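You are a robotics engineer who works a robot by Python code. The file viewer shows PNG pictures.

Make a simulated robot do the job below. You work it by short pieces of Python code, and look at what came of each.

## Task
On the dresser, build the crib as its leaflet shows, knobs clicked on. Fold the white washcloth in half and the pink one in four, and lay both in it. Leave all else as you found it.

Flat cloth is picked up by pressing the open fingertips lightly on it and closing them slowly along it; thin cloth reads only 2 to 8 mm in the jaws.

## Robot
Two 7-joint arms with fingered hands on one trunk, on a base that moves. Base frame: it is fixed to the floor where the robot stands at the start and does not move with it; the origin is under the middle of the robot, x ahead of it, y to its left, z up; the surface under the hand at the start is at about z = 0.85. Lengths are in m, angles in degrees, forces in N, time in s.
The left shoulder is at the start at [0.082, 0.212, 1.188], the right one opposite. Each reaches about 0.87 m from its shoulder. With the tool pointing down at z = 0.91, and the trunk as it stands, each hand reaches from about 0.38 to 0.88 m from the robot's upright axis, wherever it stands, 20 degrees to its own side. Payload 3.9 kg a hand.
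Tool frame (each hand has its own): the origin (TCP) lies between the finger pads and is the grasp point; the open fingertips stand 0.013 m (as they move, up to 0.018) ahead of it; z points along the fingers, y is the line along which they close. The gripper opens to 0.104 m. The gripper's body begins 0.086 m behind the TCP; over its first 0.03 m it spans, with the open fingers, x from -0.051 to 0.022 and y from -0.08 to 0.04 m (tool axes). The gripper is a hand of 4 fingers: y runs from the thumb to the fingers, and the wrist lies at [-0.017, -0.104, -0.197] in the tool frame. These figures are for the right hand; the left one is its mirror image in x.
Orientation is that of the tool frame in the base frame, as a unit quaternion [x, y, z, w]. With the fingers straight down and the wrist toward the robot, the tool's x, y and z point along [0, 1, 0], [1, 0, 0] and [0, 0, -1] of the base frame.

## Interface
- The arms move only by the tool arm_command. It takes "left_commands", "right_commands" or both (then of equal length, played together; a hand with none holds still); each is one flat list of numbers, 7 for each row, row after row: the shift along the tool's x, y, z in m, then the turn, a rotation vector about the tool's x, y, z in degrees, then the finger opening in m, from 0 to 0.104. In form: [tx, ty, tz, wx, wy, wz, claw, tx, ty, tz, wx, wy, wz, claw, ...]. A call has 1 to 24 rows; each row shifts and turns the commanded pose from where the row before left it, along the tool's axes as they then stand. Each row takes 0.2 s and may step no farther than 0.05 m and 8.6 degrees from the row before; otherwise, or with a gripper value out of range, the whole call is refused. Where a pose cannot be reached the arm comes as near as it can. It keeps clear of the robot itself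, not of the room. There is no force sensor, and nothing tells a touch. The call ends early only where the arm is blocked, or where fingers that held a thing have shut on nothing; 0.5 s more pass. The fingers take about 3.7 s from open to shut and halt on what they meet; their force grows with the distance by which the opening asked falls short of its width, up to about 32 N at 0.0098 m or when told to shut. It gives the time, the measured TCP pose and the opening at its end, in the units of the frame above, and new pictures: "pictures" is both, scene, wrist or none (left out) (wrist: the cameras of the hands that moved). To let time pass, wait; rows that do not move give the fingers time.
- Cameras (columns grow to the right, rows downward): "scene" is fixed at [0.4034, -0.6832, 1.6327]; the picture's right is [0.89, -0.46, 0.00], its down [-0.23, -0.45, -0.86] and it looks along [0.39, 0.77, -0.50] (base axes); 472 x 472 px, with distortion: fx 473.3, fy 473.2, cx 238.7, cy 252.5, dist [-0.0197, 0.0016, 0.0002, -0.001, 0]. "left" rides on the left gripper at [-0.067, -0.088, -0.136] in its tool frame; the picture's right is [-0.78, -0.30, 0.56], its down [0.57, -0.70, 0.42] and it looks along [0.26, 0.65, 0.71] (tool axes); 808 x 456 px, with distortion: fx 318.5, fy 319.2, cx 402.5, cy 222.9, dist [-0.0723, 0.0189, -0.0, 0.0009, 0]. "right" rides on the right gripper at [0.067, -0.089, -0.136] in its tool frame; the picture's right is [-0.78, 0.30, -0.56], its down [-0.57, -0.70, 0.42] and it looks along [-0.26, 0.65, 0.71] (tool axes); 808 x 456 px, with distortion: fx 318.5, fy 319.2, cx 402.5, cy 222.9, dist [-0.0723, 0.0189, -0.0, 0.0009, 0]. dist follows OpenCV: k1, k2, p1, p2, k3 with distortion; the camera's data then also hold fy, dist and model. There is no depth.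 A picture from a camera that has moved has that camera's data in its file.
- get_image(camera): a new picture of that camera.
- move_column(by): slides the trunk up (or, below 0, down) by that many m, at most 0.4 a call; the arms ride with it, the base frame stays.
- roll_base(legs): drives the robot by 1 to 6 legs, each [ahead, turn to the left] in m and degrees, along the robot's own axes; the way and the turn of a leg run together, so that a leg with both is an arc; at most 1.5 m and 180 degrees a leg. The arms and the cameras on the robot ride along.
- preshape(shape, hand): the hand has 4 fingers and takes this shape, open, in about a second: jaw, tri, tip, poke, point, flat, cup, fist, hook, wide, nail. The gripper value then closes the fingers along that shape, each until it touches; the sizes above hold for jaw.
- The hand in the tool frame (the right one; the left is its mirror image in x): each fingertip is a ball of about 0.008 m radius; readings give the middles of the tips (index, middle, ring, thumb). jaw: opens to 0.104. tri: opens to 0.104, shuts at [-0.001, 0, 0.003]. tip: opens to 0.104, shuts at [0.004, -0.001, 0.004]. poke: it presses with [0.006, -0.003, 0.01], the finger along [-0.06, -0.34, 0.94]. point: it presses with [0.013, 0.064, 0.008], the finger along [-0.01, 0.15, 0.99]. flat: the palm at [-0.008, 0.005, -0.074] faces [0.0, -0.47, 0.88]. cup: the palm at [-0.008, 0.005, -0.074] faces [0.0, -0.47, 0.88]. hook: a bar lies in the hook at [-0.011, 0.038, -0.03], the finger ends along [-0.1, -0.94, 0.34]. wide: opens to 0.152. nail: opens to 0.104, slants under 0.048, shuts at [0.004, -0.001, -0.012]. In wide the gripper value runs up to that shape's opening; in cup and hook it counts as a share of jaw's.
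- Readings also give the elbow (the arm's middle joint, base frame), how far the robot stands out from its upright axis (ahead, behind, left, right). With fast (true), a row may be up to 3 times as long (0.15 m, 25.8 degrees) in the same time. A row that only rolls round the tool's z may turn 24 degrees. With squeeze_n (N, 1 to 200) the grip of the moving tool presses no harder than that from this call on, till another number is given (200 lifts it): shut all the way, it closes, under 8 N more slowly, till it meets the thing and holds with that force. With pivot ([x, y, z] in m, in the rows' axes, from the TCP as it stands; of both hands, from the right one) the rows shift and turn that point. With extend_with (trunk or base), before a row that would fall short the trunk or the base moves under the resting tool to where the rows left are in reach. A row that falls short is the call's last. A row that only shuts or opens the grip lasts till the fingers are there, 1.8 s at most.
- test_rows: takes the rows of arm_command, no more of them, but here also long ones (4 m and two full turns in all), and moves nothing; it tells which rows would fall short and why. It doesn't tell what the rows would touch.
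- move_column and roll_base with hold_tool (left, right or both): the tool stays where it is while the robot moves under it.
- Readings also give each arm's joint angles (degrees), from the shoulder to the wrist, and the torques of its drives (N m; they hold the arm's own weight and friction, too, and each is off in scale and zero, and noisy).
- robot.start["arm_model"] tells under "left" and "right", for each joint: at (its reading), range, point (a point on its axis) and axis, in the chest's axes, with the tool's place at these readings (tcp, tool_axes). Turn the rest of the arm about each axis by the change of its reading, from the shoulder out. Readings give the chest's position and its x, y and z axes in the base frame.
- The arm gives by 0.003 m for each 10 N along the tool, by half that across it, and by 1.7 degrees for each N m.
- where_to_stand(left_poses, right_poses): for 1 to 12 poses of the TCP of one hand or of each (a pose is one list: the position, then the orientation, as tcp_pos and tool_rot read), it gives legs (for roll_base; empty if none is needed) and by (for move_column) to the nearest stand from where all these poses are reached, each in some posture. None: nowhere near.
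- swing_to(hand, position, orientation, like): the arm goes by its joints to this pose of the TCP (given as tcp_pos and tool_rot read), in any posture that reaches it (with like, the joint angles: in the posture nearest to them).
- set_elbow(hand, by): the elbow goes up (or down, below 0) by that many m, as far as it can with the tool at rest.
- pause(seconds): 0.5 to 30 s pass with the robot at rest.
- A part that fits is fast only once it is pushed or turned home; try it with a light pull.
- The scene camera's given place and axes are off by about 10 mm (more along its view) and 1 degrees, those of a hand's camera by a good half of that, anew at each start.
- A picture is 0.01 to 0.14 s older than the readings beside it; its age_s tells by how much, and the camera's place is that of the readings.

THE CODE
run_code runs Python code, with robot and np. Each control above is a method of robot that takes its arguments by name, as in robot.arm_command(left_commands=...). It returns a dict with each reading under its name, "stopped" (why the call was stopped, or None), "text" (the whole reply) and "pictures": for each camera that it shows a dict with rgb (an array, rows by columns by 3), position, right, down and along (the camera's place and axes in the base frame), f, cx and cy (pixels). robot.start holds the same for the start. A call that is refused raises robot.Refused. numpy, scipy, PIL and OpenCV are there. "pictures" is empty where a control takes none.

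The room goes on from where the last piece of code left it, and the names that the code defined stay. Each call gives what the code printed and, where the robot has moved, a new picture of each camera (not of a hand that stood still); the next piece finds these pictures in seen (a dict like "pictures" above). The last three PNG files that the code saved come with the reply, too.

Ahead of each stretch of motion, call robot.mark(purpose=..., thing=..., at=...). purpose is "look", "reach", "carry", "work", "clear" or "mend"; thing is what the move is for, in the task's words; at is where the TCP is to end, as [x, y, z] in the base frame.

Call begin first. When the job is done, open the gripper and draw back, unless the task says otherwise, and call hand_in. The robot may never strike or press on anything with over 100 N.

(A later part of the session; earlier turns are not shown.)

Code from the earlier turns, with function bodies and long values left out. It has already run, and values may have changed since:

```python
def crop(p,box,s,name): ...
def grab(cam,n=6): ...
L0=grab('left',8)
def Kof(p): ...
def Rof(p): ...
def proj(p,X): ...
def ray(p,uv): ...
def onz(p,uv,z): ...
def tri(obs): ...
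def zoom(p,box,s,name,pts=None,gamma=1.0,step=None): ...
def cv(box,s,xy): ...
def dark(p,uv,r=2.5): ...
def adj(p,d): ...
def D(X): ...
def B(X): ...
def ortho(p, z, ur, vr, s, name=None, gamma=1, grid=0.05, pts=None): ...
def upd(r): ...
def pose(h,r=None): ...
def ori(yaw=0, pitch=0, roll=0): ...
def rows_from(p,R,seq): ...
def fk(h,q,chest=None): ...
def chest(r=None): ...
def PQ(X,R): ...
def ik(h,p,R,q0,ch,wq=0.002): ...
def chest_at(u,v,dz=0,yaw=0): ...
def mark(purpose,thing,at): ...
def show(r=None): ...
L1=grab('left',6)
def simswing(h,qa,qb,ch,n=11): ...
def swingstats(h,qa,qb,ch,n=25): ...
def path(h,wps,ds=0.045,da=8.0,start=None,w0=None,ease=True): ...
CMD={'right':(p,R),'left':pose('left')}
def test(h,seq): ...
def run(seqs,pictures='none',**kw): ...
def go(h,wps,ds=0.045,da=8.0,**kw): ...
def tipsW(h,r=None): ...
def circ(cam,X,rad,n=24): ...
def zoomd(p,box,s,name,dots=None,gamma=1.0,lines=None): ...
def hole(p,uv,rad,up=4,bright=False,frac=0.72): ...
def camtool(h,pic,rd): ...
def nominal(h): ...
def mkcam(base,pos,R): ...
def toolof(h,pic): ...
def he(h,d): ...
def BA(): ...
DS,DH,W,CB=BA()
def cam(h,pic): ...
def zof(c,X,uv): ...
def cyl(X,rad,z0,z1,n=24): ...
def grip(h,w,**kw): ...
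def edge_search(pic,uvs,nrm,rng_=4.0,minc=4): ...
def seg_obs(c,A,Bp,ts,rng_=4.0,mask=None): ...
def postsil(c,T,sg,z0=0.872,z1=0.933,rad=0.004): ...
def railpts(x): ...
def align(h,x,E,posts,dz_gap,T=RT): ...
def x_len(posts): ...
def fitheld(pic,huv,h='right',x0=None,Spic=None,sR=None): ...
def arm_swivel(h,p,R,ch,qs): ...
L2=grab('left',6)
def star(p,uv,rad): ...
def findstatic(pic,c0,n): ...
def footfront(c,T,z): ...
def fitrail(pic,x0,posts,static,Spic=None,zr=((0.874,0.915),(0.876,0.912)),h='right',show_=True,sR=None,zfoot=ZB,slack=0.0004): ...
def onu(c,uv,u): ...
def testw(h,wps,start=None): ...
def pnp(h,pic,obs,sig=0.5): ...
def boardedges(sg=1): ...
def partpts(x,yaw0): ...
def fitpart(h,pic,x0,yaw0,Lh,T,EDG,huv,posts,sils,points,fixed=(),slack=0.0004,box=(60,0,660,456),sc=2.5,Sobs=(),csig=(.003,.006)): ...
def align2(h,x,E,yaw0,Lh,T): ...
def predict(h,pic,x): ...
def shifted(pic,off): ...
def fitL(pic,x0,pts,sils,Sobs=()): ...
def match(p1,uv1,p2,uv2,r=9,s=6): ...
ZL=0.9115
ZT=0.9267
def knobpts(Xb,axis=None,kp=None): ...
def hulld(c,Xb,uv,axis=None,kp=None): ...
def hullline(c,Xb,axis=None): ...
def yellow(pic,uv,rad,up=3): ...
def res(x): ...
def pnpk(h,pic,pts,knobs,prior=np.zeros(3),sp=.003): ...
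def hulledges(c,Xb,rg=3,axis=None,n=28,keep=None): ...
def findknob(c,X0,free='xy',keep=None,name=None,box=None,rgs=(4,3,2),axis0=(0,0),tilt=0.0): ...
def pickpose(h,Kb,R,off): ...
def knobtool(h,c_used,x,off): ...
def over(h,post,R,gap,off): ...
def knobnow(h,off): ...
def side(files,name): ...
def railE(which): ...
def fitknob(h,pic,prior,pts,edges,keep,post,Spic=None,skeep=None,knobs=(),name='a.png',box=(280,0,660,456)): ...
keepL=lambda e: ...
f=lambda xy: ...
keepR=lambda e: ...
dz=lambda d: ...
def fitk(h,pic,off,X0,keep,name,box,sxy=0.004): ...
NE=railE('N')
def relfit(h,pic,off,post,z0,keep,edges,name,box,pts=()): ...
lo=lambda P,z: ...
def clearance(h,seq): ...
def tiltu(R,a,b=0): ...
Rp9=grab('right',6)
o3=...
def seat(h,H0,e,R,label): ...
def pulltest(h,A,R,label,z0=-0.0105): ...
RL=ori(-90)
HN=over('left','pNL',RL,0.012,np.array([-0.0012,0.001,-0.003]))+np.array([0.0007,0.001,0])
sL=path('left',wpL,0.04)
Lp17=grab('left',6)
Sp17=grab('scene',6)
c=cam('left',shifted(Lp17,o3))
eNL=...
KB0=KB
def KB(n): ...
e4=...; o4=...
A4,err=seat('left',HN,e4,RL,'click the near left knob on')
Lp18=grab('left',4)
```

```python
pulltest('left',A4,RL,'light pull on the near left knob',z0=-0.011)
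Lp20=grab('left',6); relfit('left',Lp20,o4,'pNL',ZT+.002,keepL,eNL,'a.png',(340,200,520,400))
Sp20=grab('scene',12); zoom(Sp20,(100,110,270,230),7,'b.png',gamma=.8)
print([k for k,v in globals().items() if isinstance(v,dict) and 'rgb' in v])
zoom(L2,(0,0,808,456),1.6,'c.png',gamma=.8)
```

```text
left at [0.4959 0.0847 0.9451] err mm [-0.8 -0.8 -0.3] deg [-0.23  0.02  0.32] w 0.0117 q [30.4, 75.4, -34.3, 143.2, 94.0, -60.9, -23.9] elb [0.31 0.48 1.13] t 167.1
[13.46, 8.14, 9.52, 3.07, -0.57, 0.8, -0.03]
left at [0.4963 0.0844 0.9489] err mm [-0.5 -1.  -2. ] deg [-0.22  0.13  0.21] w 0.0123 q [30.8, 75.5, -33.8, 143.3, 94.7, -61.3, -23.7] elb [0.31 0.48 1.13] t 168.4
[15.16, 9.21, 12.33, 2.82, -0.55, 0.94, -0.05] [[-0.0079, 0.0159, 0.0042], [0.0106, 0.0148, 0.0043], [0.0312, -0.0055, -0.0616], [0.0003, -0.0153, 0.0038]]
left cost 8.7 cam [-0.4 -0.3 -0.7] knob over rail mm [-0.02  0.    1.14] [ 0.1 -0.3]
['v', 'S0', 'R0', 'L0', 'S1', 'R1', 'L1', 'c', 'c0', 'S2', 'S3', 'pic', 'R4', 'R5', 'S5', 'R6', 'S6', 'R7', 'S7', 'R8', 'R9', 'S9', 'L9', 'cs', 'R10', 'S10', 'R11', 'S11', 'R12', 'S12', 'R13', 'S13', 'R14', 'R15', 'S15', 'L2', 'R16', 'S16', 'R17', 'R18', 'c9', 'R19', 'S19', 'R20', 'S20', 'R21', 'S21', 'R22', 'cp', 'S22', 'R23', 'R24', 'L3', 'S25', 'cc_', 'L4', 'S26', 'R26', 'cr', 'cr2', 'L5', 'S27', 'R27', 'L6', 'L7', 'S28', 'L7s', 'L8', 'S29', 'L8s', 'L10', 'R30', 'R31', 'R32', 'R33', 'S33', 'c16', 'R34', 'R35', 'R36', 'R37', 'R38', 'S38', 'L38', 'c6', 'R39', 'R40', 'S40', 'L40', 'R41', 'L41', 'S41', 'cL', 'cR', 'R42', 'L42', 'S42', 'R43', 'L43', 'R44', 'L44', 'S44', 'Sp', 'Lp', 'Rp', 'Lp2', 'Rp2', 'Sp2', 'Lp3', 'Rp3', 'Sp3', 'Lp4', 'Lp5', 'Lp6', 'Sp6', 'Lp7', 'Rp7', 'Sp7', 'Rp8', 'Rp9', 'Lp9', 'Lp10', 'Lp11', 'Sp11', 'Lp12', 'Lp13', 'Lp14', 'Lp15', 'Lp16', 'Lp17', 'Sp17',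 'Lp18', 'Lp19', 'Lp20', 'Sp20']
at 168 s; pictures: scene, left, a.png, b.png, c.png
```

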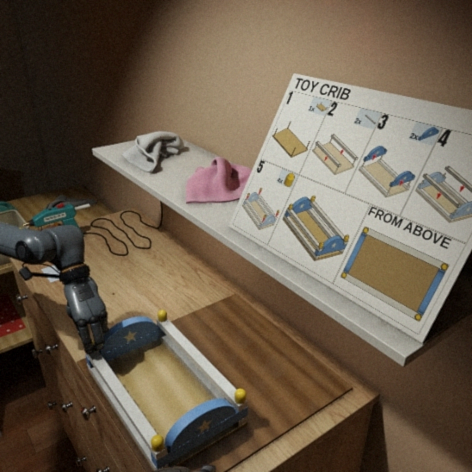

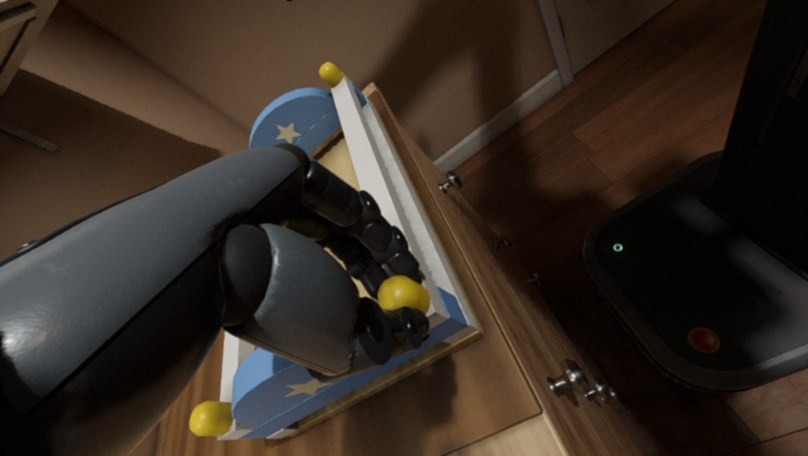

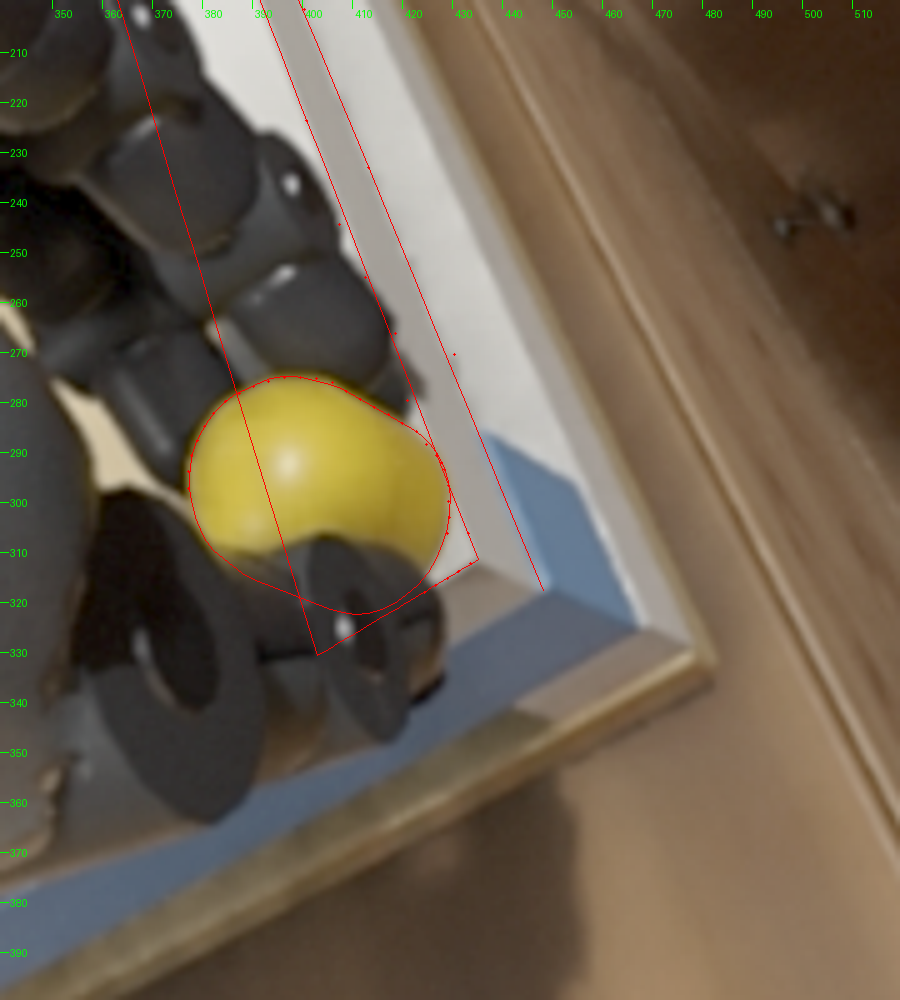

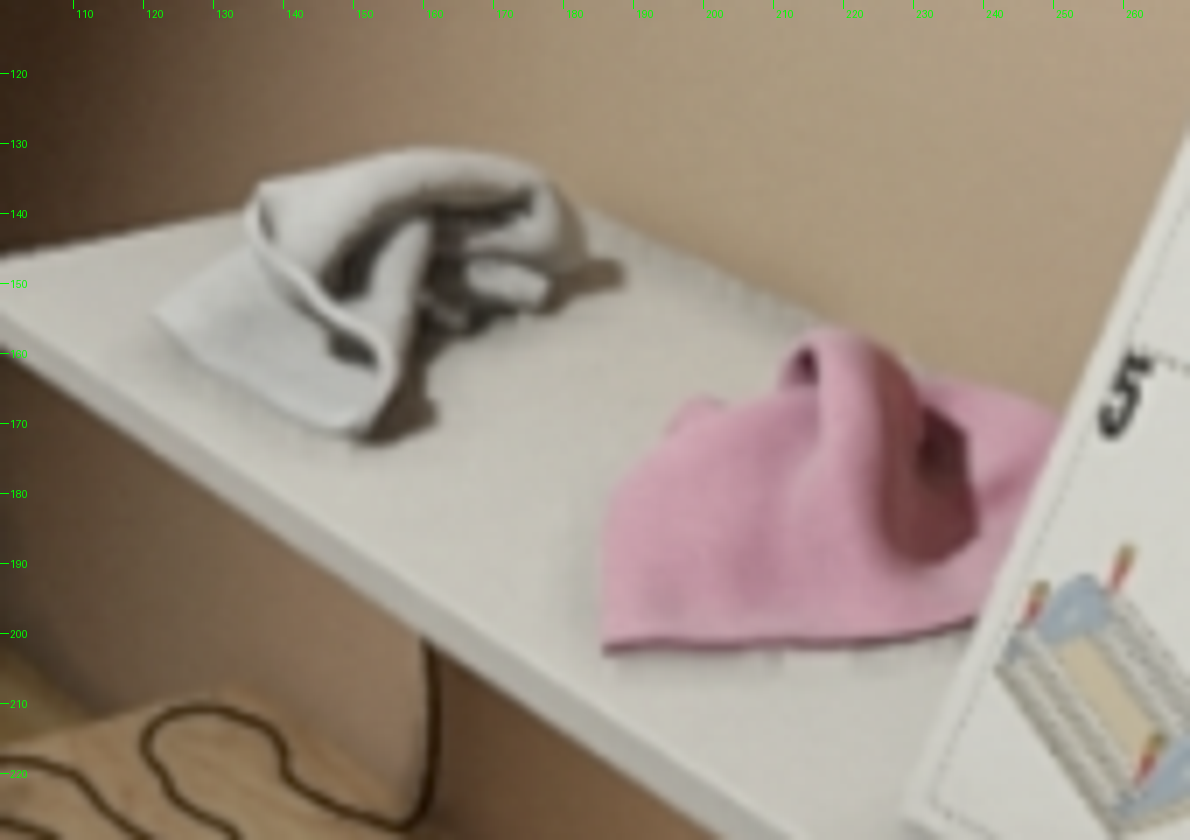

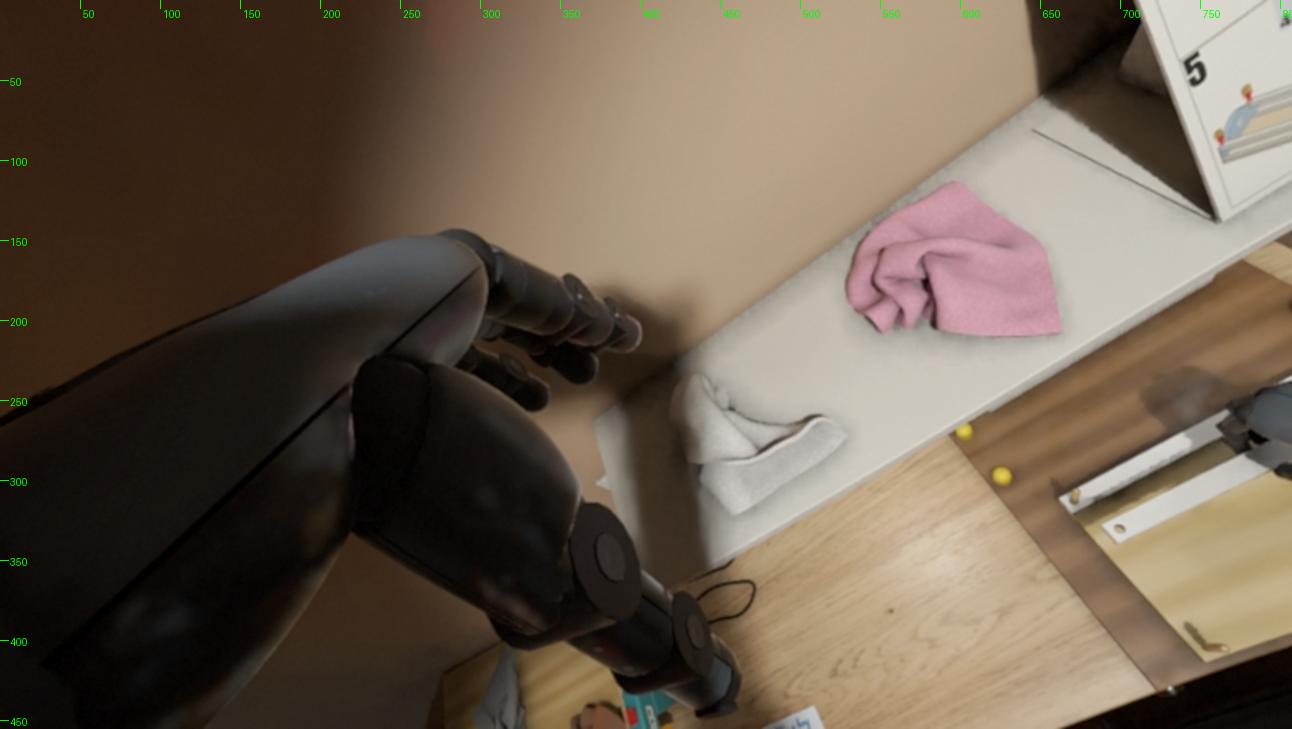

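```python
zoom(L2,(400,190,560,340),7,'a.png',gamma=1.2); zoom(L2,(510,90,690,230),7,'b.png',gamma=1.1)
c2=cam('left',L2); print(D(c2['position']).round(3))
ortho(c2,1.223,(0.70,0.98),(-0.1,0.55),1800,'c.png')
```

```text
[0.559 0.231 1.715]
at 168 s; pictures: a.png, b.png, c.png
```

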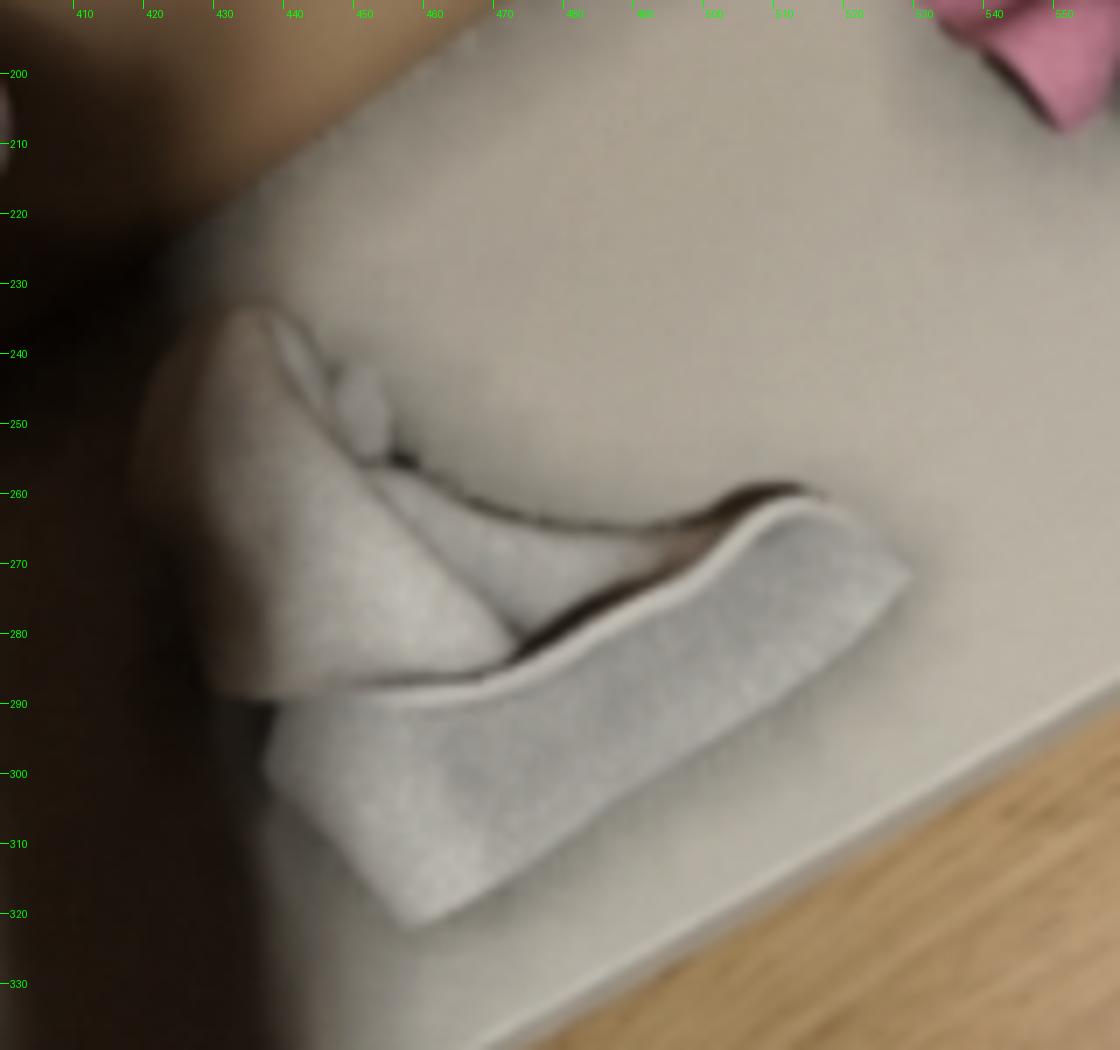

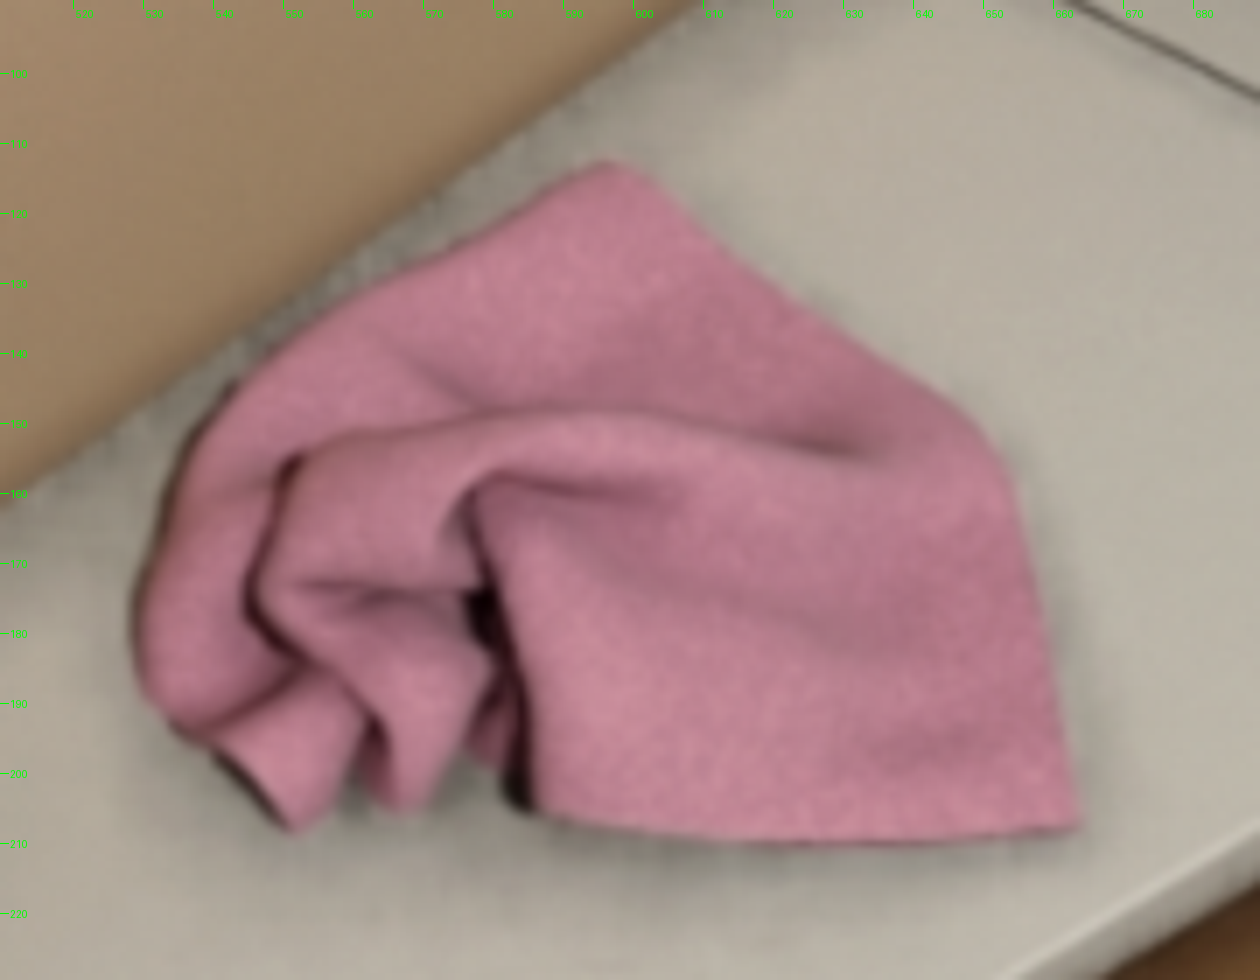

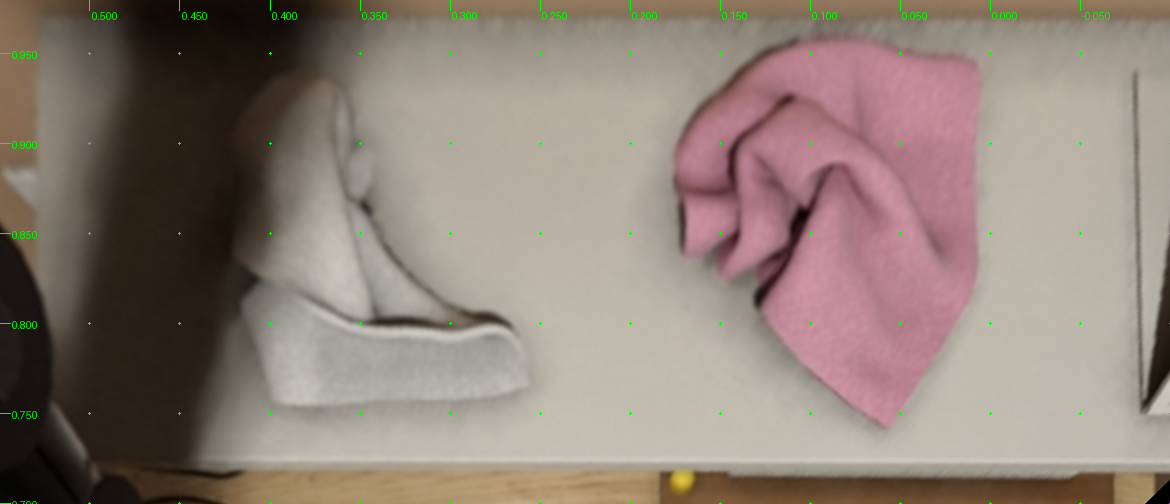

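```python
for k,v_ in list(globals().items()):
    if isinstance(v_,dict) and 'rgb' in v_ and v_['rgb'].shape[1]==808 and k[0] in 'LR':
        c=cam('left' if k[0]=='L' else 'right',v_); X=B([0.82,0.35,1.25]); d_=(X-c['position'])@Rof(c).T
        uv=proj(c,X)[0]
        if d_[2]>0.1 and 0<uv[0]<808 and 0<uv[1]<456 and c['position'][2]>1.2: print(k,uv.round(0),D(c['position']).round(2))
zoom(Sp20,(112,120,196,184),14,'b.png',gamma=.9)
```

```text
L0 [337. 261.] [0.47 0.16 1.57]
L1 [410. 236.] [0.56 0.23 1.57]
L2 [459. 271.] [0.56 0.23 1.72]
at 168 s; pictures: b.png
```

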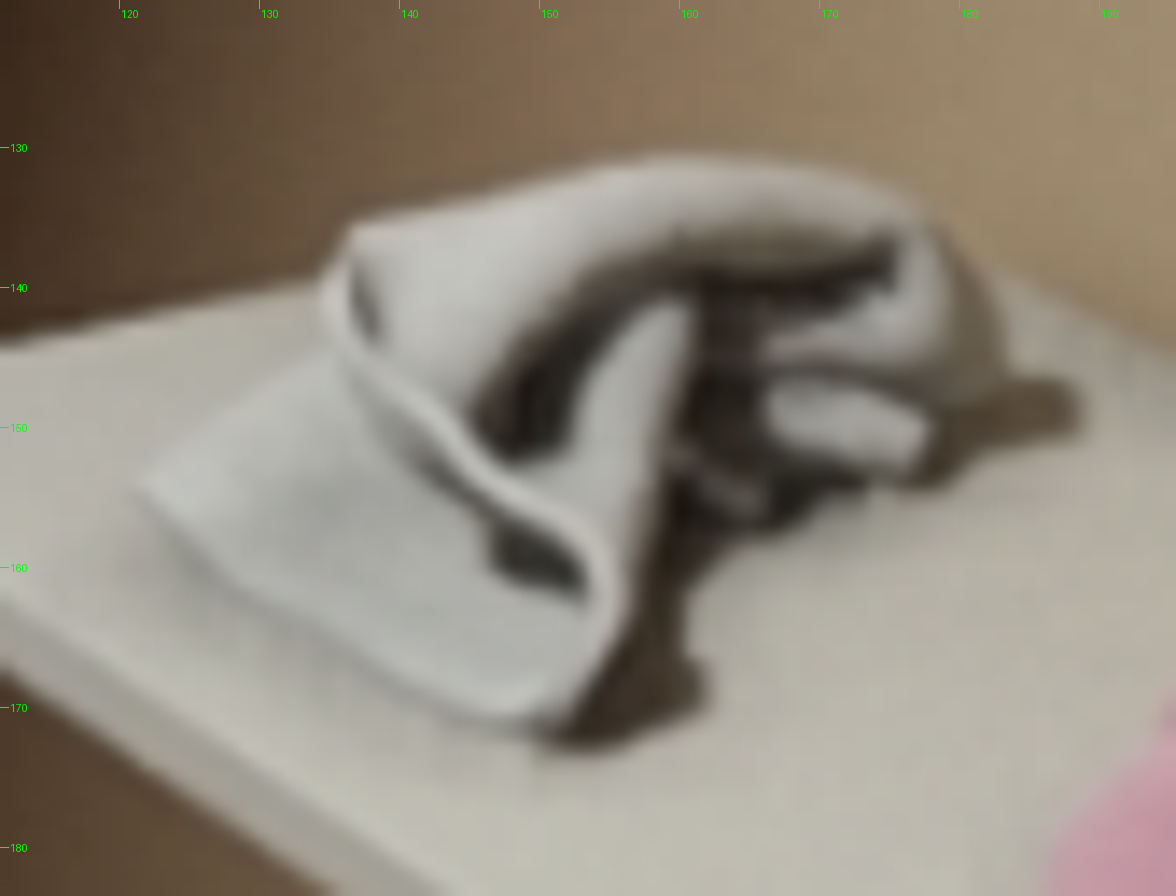

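```python
zoom(L1,(320,150,530,340),5.5,'a.png',gamma=1.0); zoom(L0,(250,170,460,360),5.5,'b.png',gamma=0.8); zoom(L1,(0,0,808,456),1.5,'c.png',gamma=.8)
```

```text
at 168 s; pictures: a.png, b.png, c.png
```

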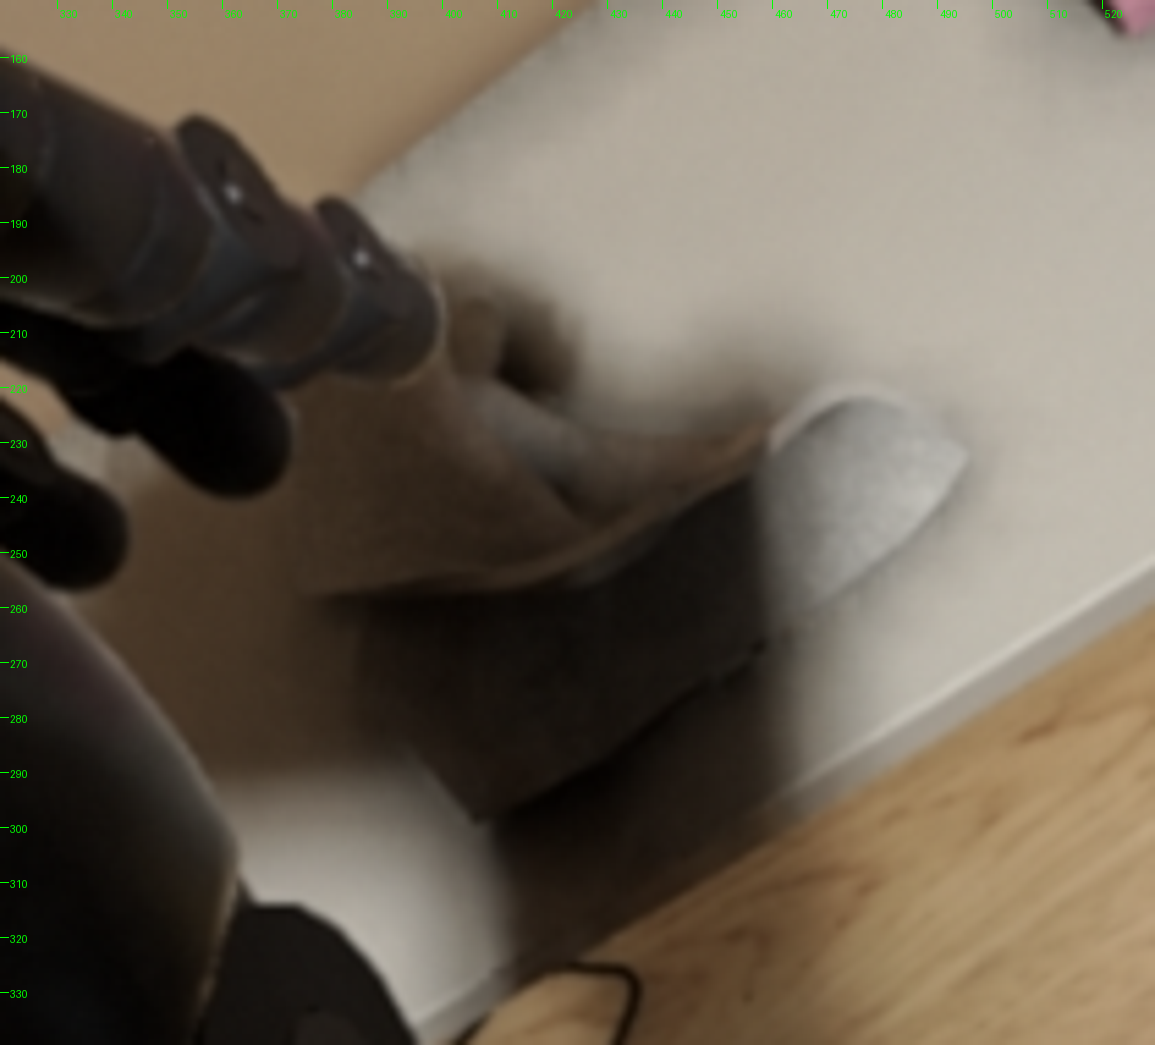

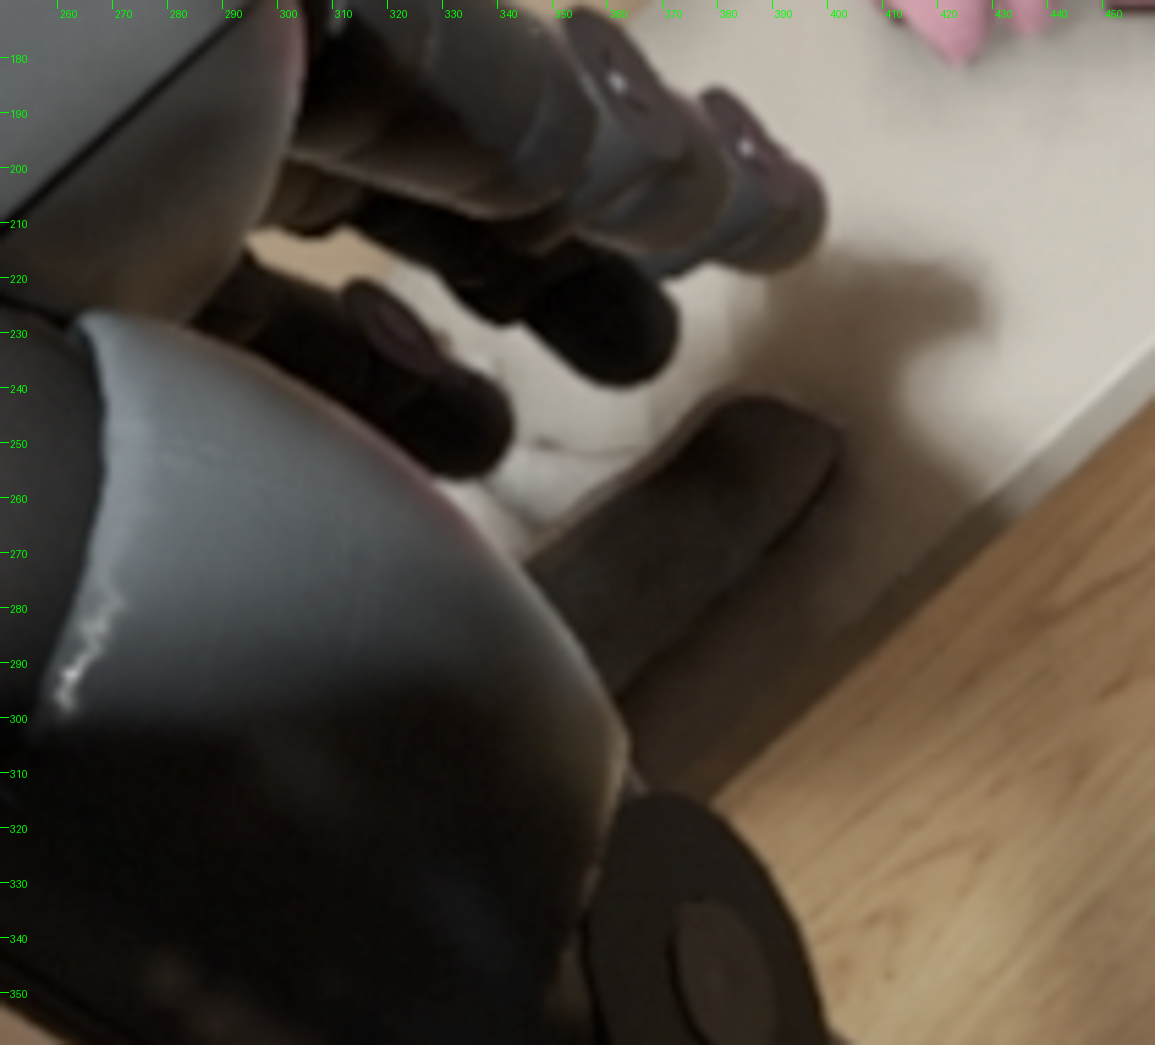

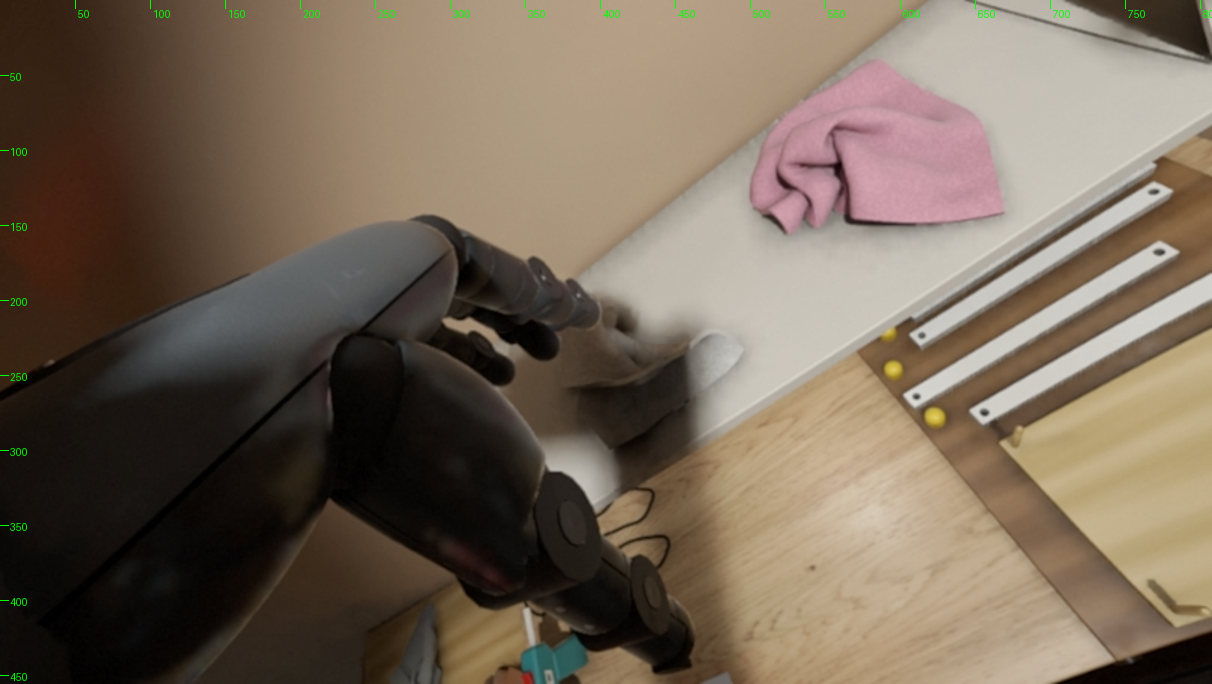

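```python
cs=cam('scene',Sp20); c1=cam('left',L1)
def T(*obs):
    out=tri([(c,np.array(uv,float)) for c,uv in obs]); X=out[0] if isinstance(out,tuple) else out
    print(D(X).round(4),[(proj(c,X)[0]-uv).round(1).tolist() for c,uv in obs]); return D(X)
T((cs,(121.3,154.3)),(c2,(458,321.7)),(c1,(406,299)))
T((cs,(151,171)),(c2,(529.5,271.5)),(c1,(495,232)))
T((cs,(154,158)),(c2,(511,261)),(c1,(476,221)))
T((cs,(136.3,136)),(c2,(431,289)),(c1,(374,258)))
print('pink')
T((cs,(185.5,201.7)),(c2,(663.5,207.5)),(c1,(669,141.5)))
T((c2,(596,112.5)),(c1,(584,40)))
T((c2,(651,153)),(c1,(652,80)))
T((cs,(186,181)),(c2,(584,205)),(c1,(565,146)))
T((c2,(551,208)),(c1,(526,156)))
for name,X in (('B',[0.945,0.007,1.223]),('b',[0.825,0.008,1.223])): print(name,proj(cs,B(X)).round(1))
zoom(Sp20,(175,145,265,215),13,'b.png',gamma=.9); zoom(L1,(490,25,690,170),6,'a.png')
```

```text
[0.7529 0.3941 1.2339] [[-0.1, 0.0], [-0.3, 0.1], [0.4, -0.4]]
[0.7656 0.2559 1.2272] [[-0.0, -0.0], [-0.3, -0.3], [0.4, 0.3]]
[0.7818 0.2673 1.2522] [[-0.2, 0.4], [1.7, 0.7], [-2.6, -1.5]]
[0.8059 0.4001 1.2726] [[0.9, -0.6], [0.4, 1.1], [0.2, 0.7]]
pink
[0.7412 0.0573 1.2245] [[-0.2, 0.2], [0.2, 0.0], [-0.6, -0.5]]
[0.9393 0.0091 1.2296] [[1.1, -0.3], [-1.3, 0.5]]
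[0.8262 0.004  1.2135] [[0.6, -0.0], [-0.8, 0.1]]
[0.7983 0.1345 1.2381] [[2.8, -2.3], [1.3, 2.8], [1.2, 2.8]]
[0.8431 0.1688 1.2157] [[0.3, -0.1], [-0.3, 0.2]]
B [[274.8 187.5]]
b [[231.4 200.5]]
at 168 s; pictures: b.png, a.png
```

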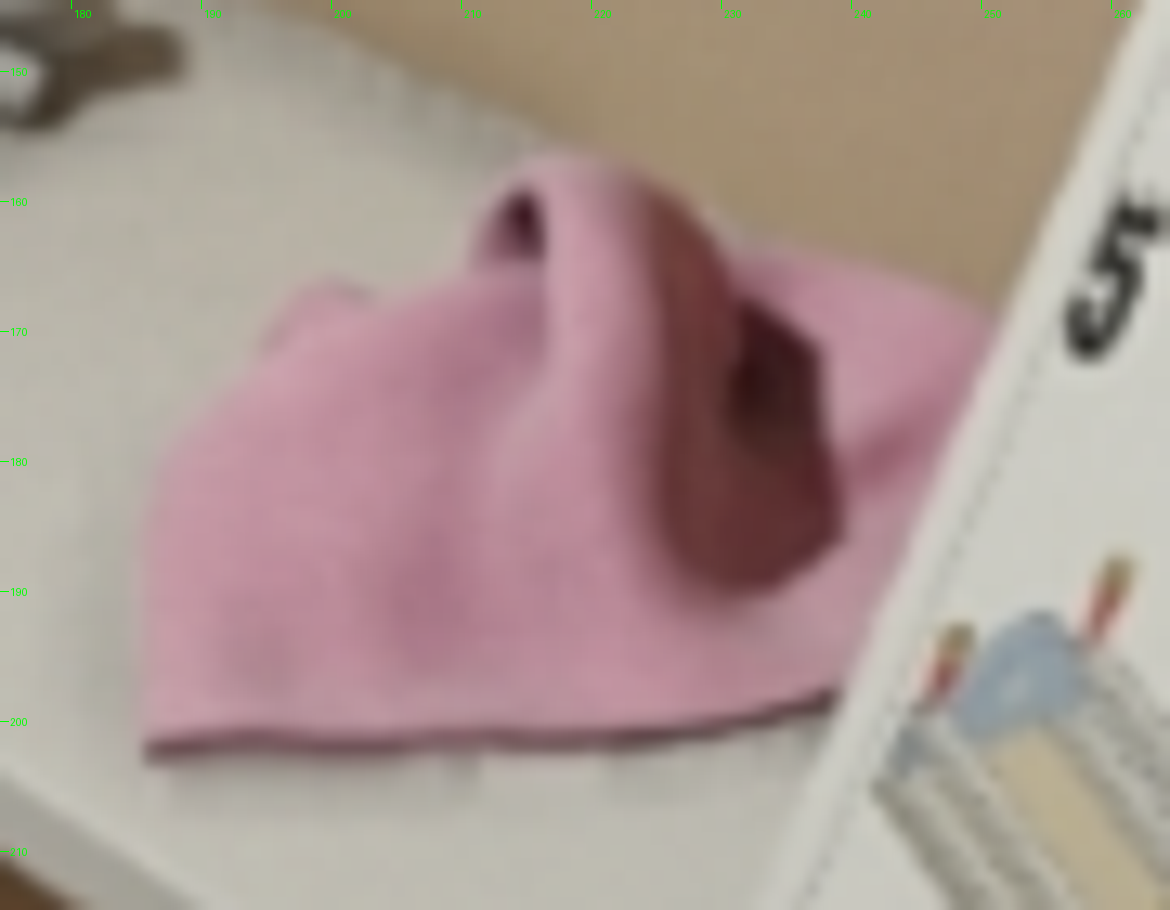

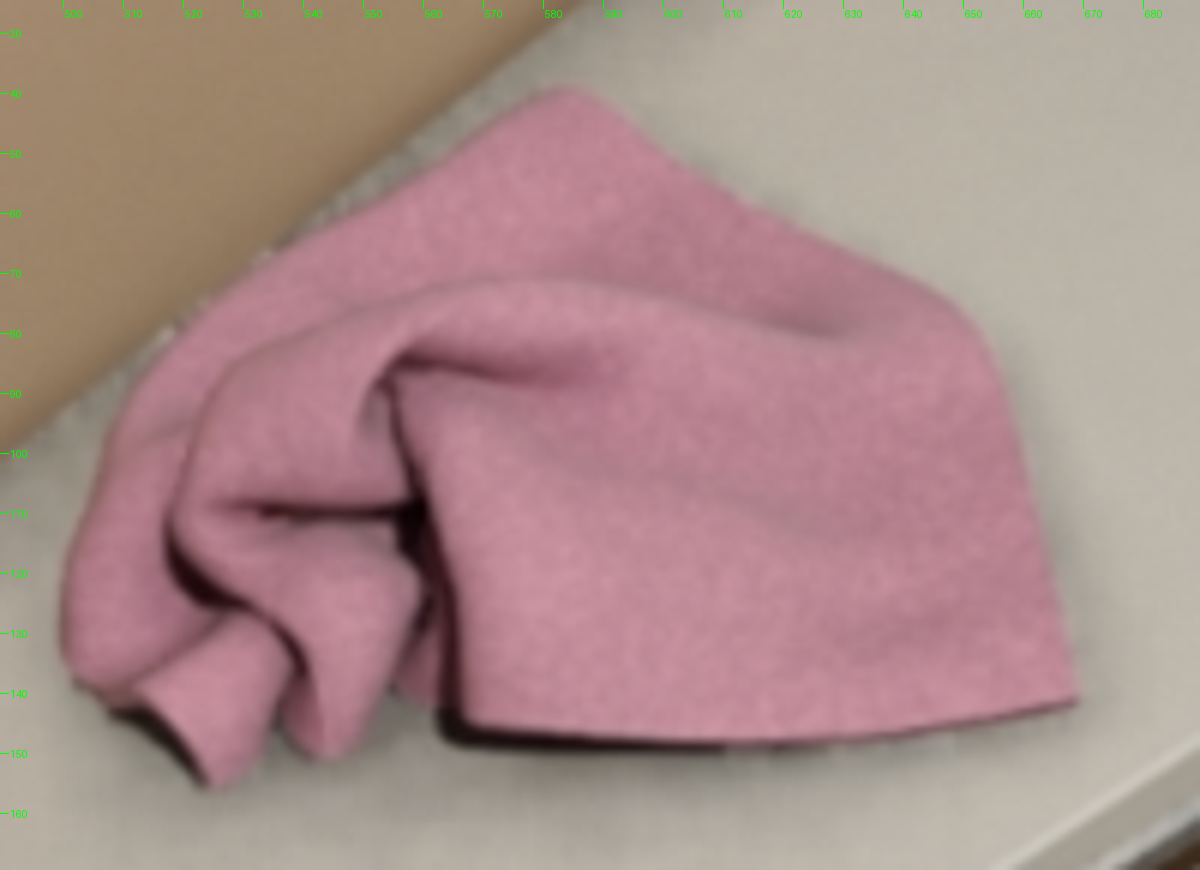

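```python
mark('clear','last knob',A4+dz(0.04))
r=grip('left',0.034)
r=go('left',[(A4+dz(0.012),RL,0.04),(A4+np.array([0.015,0.02,0.05]),ori(-82),0.05)],0.03)
mark('reach','white washcloth',A4+np.array([0.015,0.02,0.23]))
r=upd(robot.move_column(by=0.18,hold_tool='right')); CMD['left']=pose('left'); show()
print((D(pose('right')[0]-CMD['right'][0])*1000).round(1))
print(r['text'][:300])
```

```text
left at [0.4963 0.0848 0.9504] err mm [-0.4 -0.7 -0.5] deg [-0.23  0.02  0.32] w 0.0342 q [30.9, 75.5, -33.7, 143.2, 94.9, -61.4, -23.6] elb [0.31 0.48 1.13] t 169.8
left at [0.511  0.1048 1.0063] err mm [-0.8 -0.6 -0.1] deg [-0.22  0.23  0.3 ] w 0.0489 q [22.6, 66.9, -13.4, 143.0, 95.1, -75.9, -15.2] elb [0.3  0.47 1.09] t 170.8
left [0.511  0.1044 1.1854] ypr [-8.182e+01 -8.000e-02 -2.400e-01] w 0.0492 q [22.8, 67.0, -13.6, 143.0, 95.1, -75.8, -15.3] elb [0.3   0.468 1.269]
right [ 0.4597 -0.4111  1.    ] ypr [ 47.92 -14.84  -0.05] w 0.0486 q [103.6, 124.7, -146.4, 114.1, 164.6, -34.0, -107.2] elb [ 0.147 -0.507  1.43 ]
t 173.9 base [ 0.122 -0.014] 0.28 chest [ 0.12  -0.011  1.361] stopped None
[-0.3 -1.1  0. ]
time: 173.9
left_tcp_pos: [0.4847, 0.1926, 1.1854]
left_tool_rot: [0.987, 0.159, -0.002, 0.001]
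left_gripper_width: 0.0492
left_shape: tri
left_fingertips: [[-0.0096, 0.0324, 0.0042], [0.0111, 0.0334, 0.0041], [0.0292, -0.0073, -0.0542], [0.0, -0.0336, 0.0021]]
left_joint angles: [22.8, 67.0, -13.6,
at 174 s; pictures: scene, left
```

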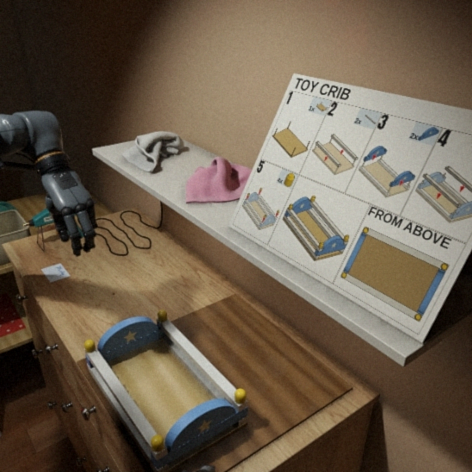

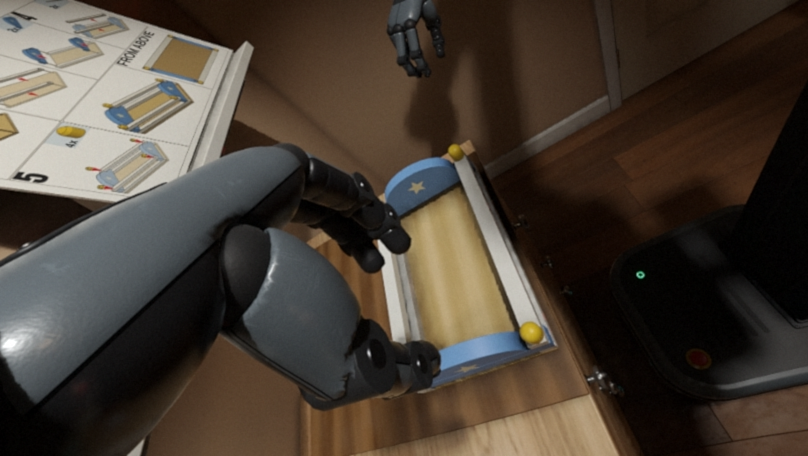

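```python
Lq=grab('left',2)
def camat(h,X,R,pic=None):
    pic=pic or (Lq if h=='left' else Rp9); pc,Rc=he(h,DH[h]); return mkcam(pic,B(X)+R.apply(pc),R*Rc)
WP=np.array([[0.7529,0.3941,1.2339],[0.7656,0.2559,1.2272],[0.7818,0.2673,1.2522],[0.8059,0.4001,1.2726],[0.92,0.37,1.25]])
for X,R_ in [([0.71,0.42,1.29],ori(0,10)),([0.70,0.42,1.30],ori(-15,10)),([0.70,0.44,1.30],ori(0,15)),([0.68,0.40,1.30],ori(10,20))]:
    c=camat('left',np.array(X),R_); print(X,D(c['position']).round(3),proj(c,B(WP)).round(0).tolist())
for X,R_ in [([0.70,0.42,1.30],ori(-5,12))]:
    wpL=[(np.array([0.58,0.24,1.27]),ori(-45,5),0.06),(np.array(X),R_,0.06)]
    sL=path('left',wpL,0.045); print(len(sL),test('left',sL),[float(clearance('left',[s])) for s in sL])
print([j['range'] for j in robot.start['arm_model']['right']['joints']] if 'joints' in robot.start['arm_model']['right'] else robot.start['arm_model']['right'])
```

```text
[0.71, 0.42, 1.29] [0.607 0.353 1.404] [[464.0, 260.0], [636.0, 134.0], [595.0, 107.0], [409.0, 191.0], [421.0, 128.0]]
[0.7, 0.42, 1.3] [0.584 0.382 1.414] [[448.0, 263.0], [566.0, 135.0], [530.0, 118.0], [386.0, 211.0], [383.0, 162.0]]
[0.7, 0.44, 1.3] [0.588 0.373 1.405] [[494.0, 250.0], [663.0, 129.0], [622.0, 104.0], [441.0, 185.0], [449.0, 133.0]]
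[0.68, 0.4, 1.3] [0.573 0.313 1.394] [[463.0, 264.0], [642.0, 167.0], [601.0, 138.0], [426.0, 198.0], [458.0, 144.0]]
10 every row is in reach [0.132, 0.116, 0.099, 0.086, 0.076, 0.072, 0.073, 0.08, 0.085, 0.088]
{'at': [137.57, 55.38, -83.68, 57.0, -77.2, 99.22, -148.1], 'range': [[-66.0, 170.0], [-23.0, 147.0], [-147.0, 147.0], [2.0, 144.0], [-164.0, 164.0], [-115.0, 115.0], [-172.0, 172.0]], 'point': [[0.0698, -0.1536, 0.0001], [0.0837, -0.2126, 0.0342], [0.1297, -0.249, 0.0981], [0.2469, -0.307, 0.2554], [0.3168, -0.2744, 0.3382], [0.4221, -0.1, 0.4647], [0.4552, -0.0999, 0.4207]], 'axis': [[0.0, -0.9554, 0.2955], [0.7382, -0.1994, -0.6445], [0.5302, -0.4193, 0.7369], [-0.7796, 0.1006, 0.6181], [0.5683, 0.5283, 0.6308], [-0.4293, 0.8444, -0.3204], [0.6018, 0.003, -0.7986]], 'slides': [False, False, False, False, False, False, False], 'tcp': [0.5264, -0.0829, 0.2681], 'tool_axes': [[-0.0087, 1.0, -0.0028], [1.0, 0.0087, 0.0], [0.0, -0.0028, -1.0]]}
at 174 s; pictures: scene
```

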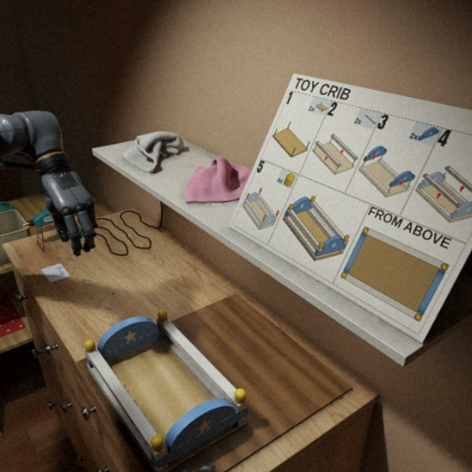

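```python
X=np.array([0.70,0.43,1.295]); R_=ori(-5,12)
mark('reach','white washcloth',X)
r=go('left',[(np.array([0.58,0.24,1.27]),ori(-45,5),0.06),(X,R_,0.06)],0.045)
Lw1=grab('left',10); Sw1=grab('scene',6)
zoom(Lw1,(330,40,700,340),3.4,'a.png',gamma=0.8)
```

```text
left at [0.7013 0.4316 1.2954] err mm [1.3 1.6 0.4] deg [-0.39 -0.15 -0.1 ] w 0.0582 q [9.0, 77.5, 13.3, 111.0, 72.1, -67.4, 17.1] elb [0.24 0.49 1.31] t 176.3
at 176 s; pictures: scene, left, a.png
```

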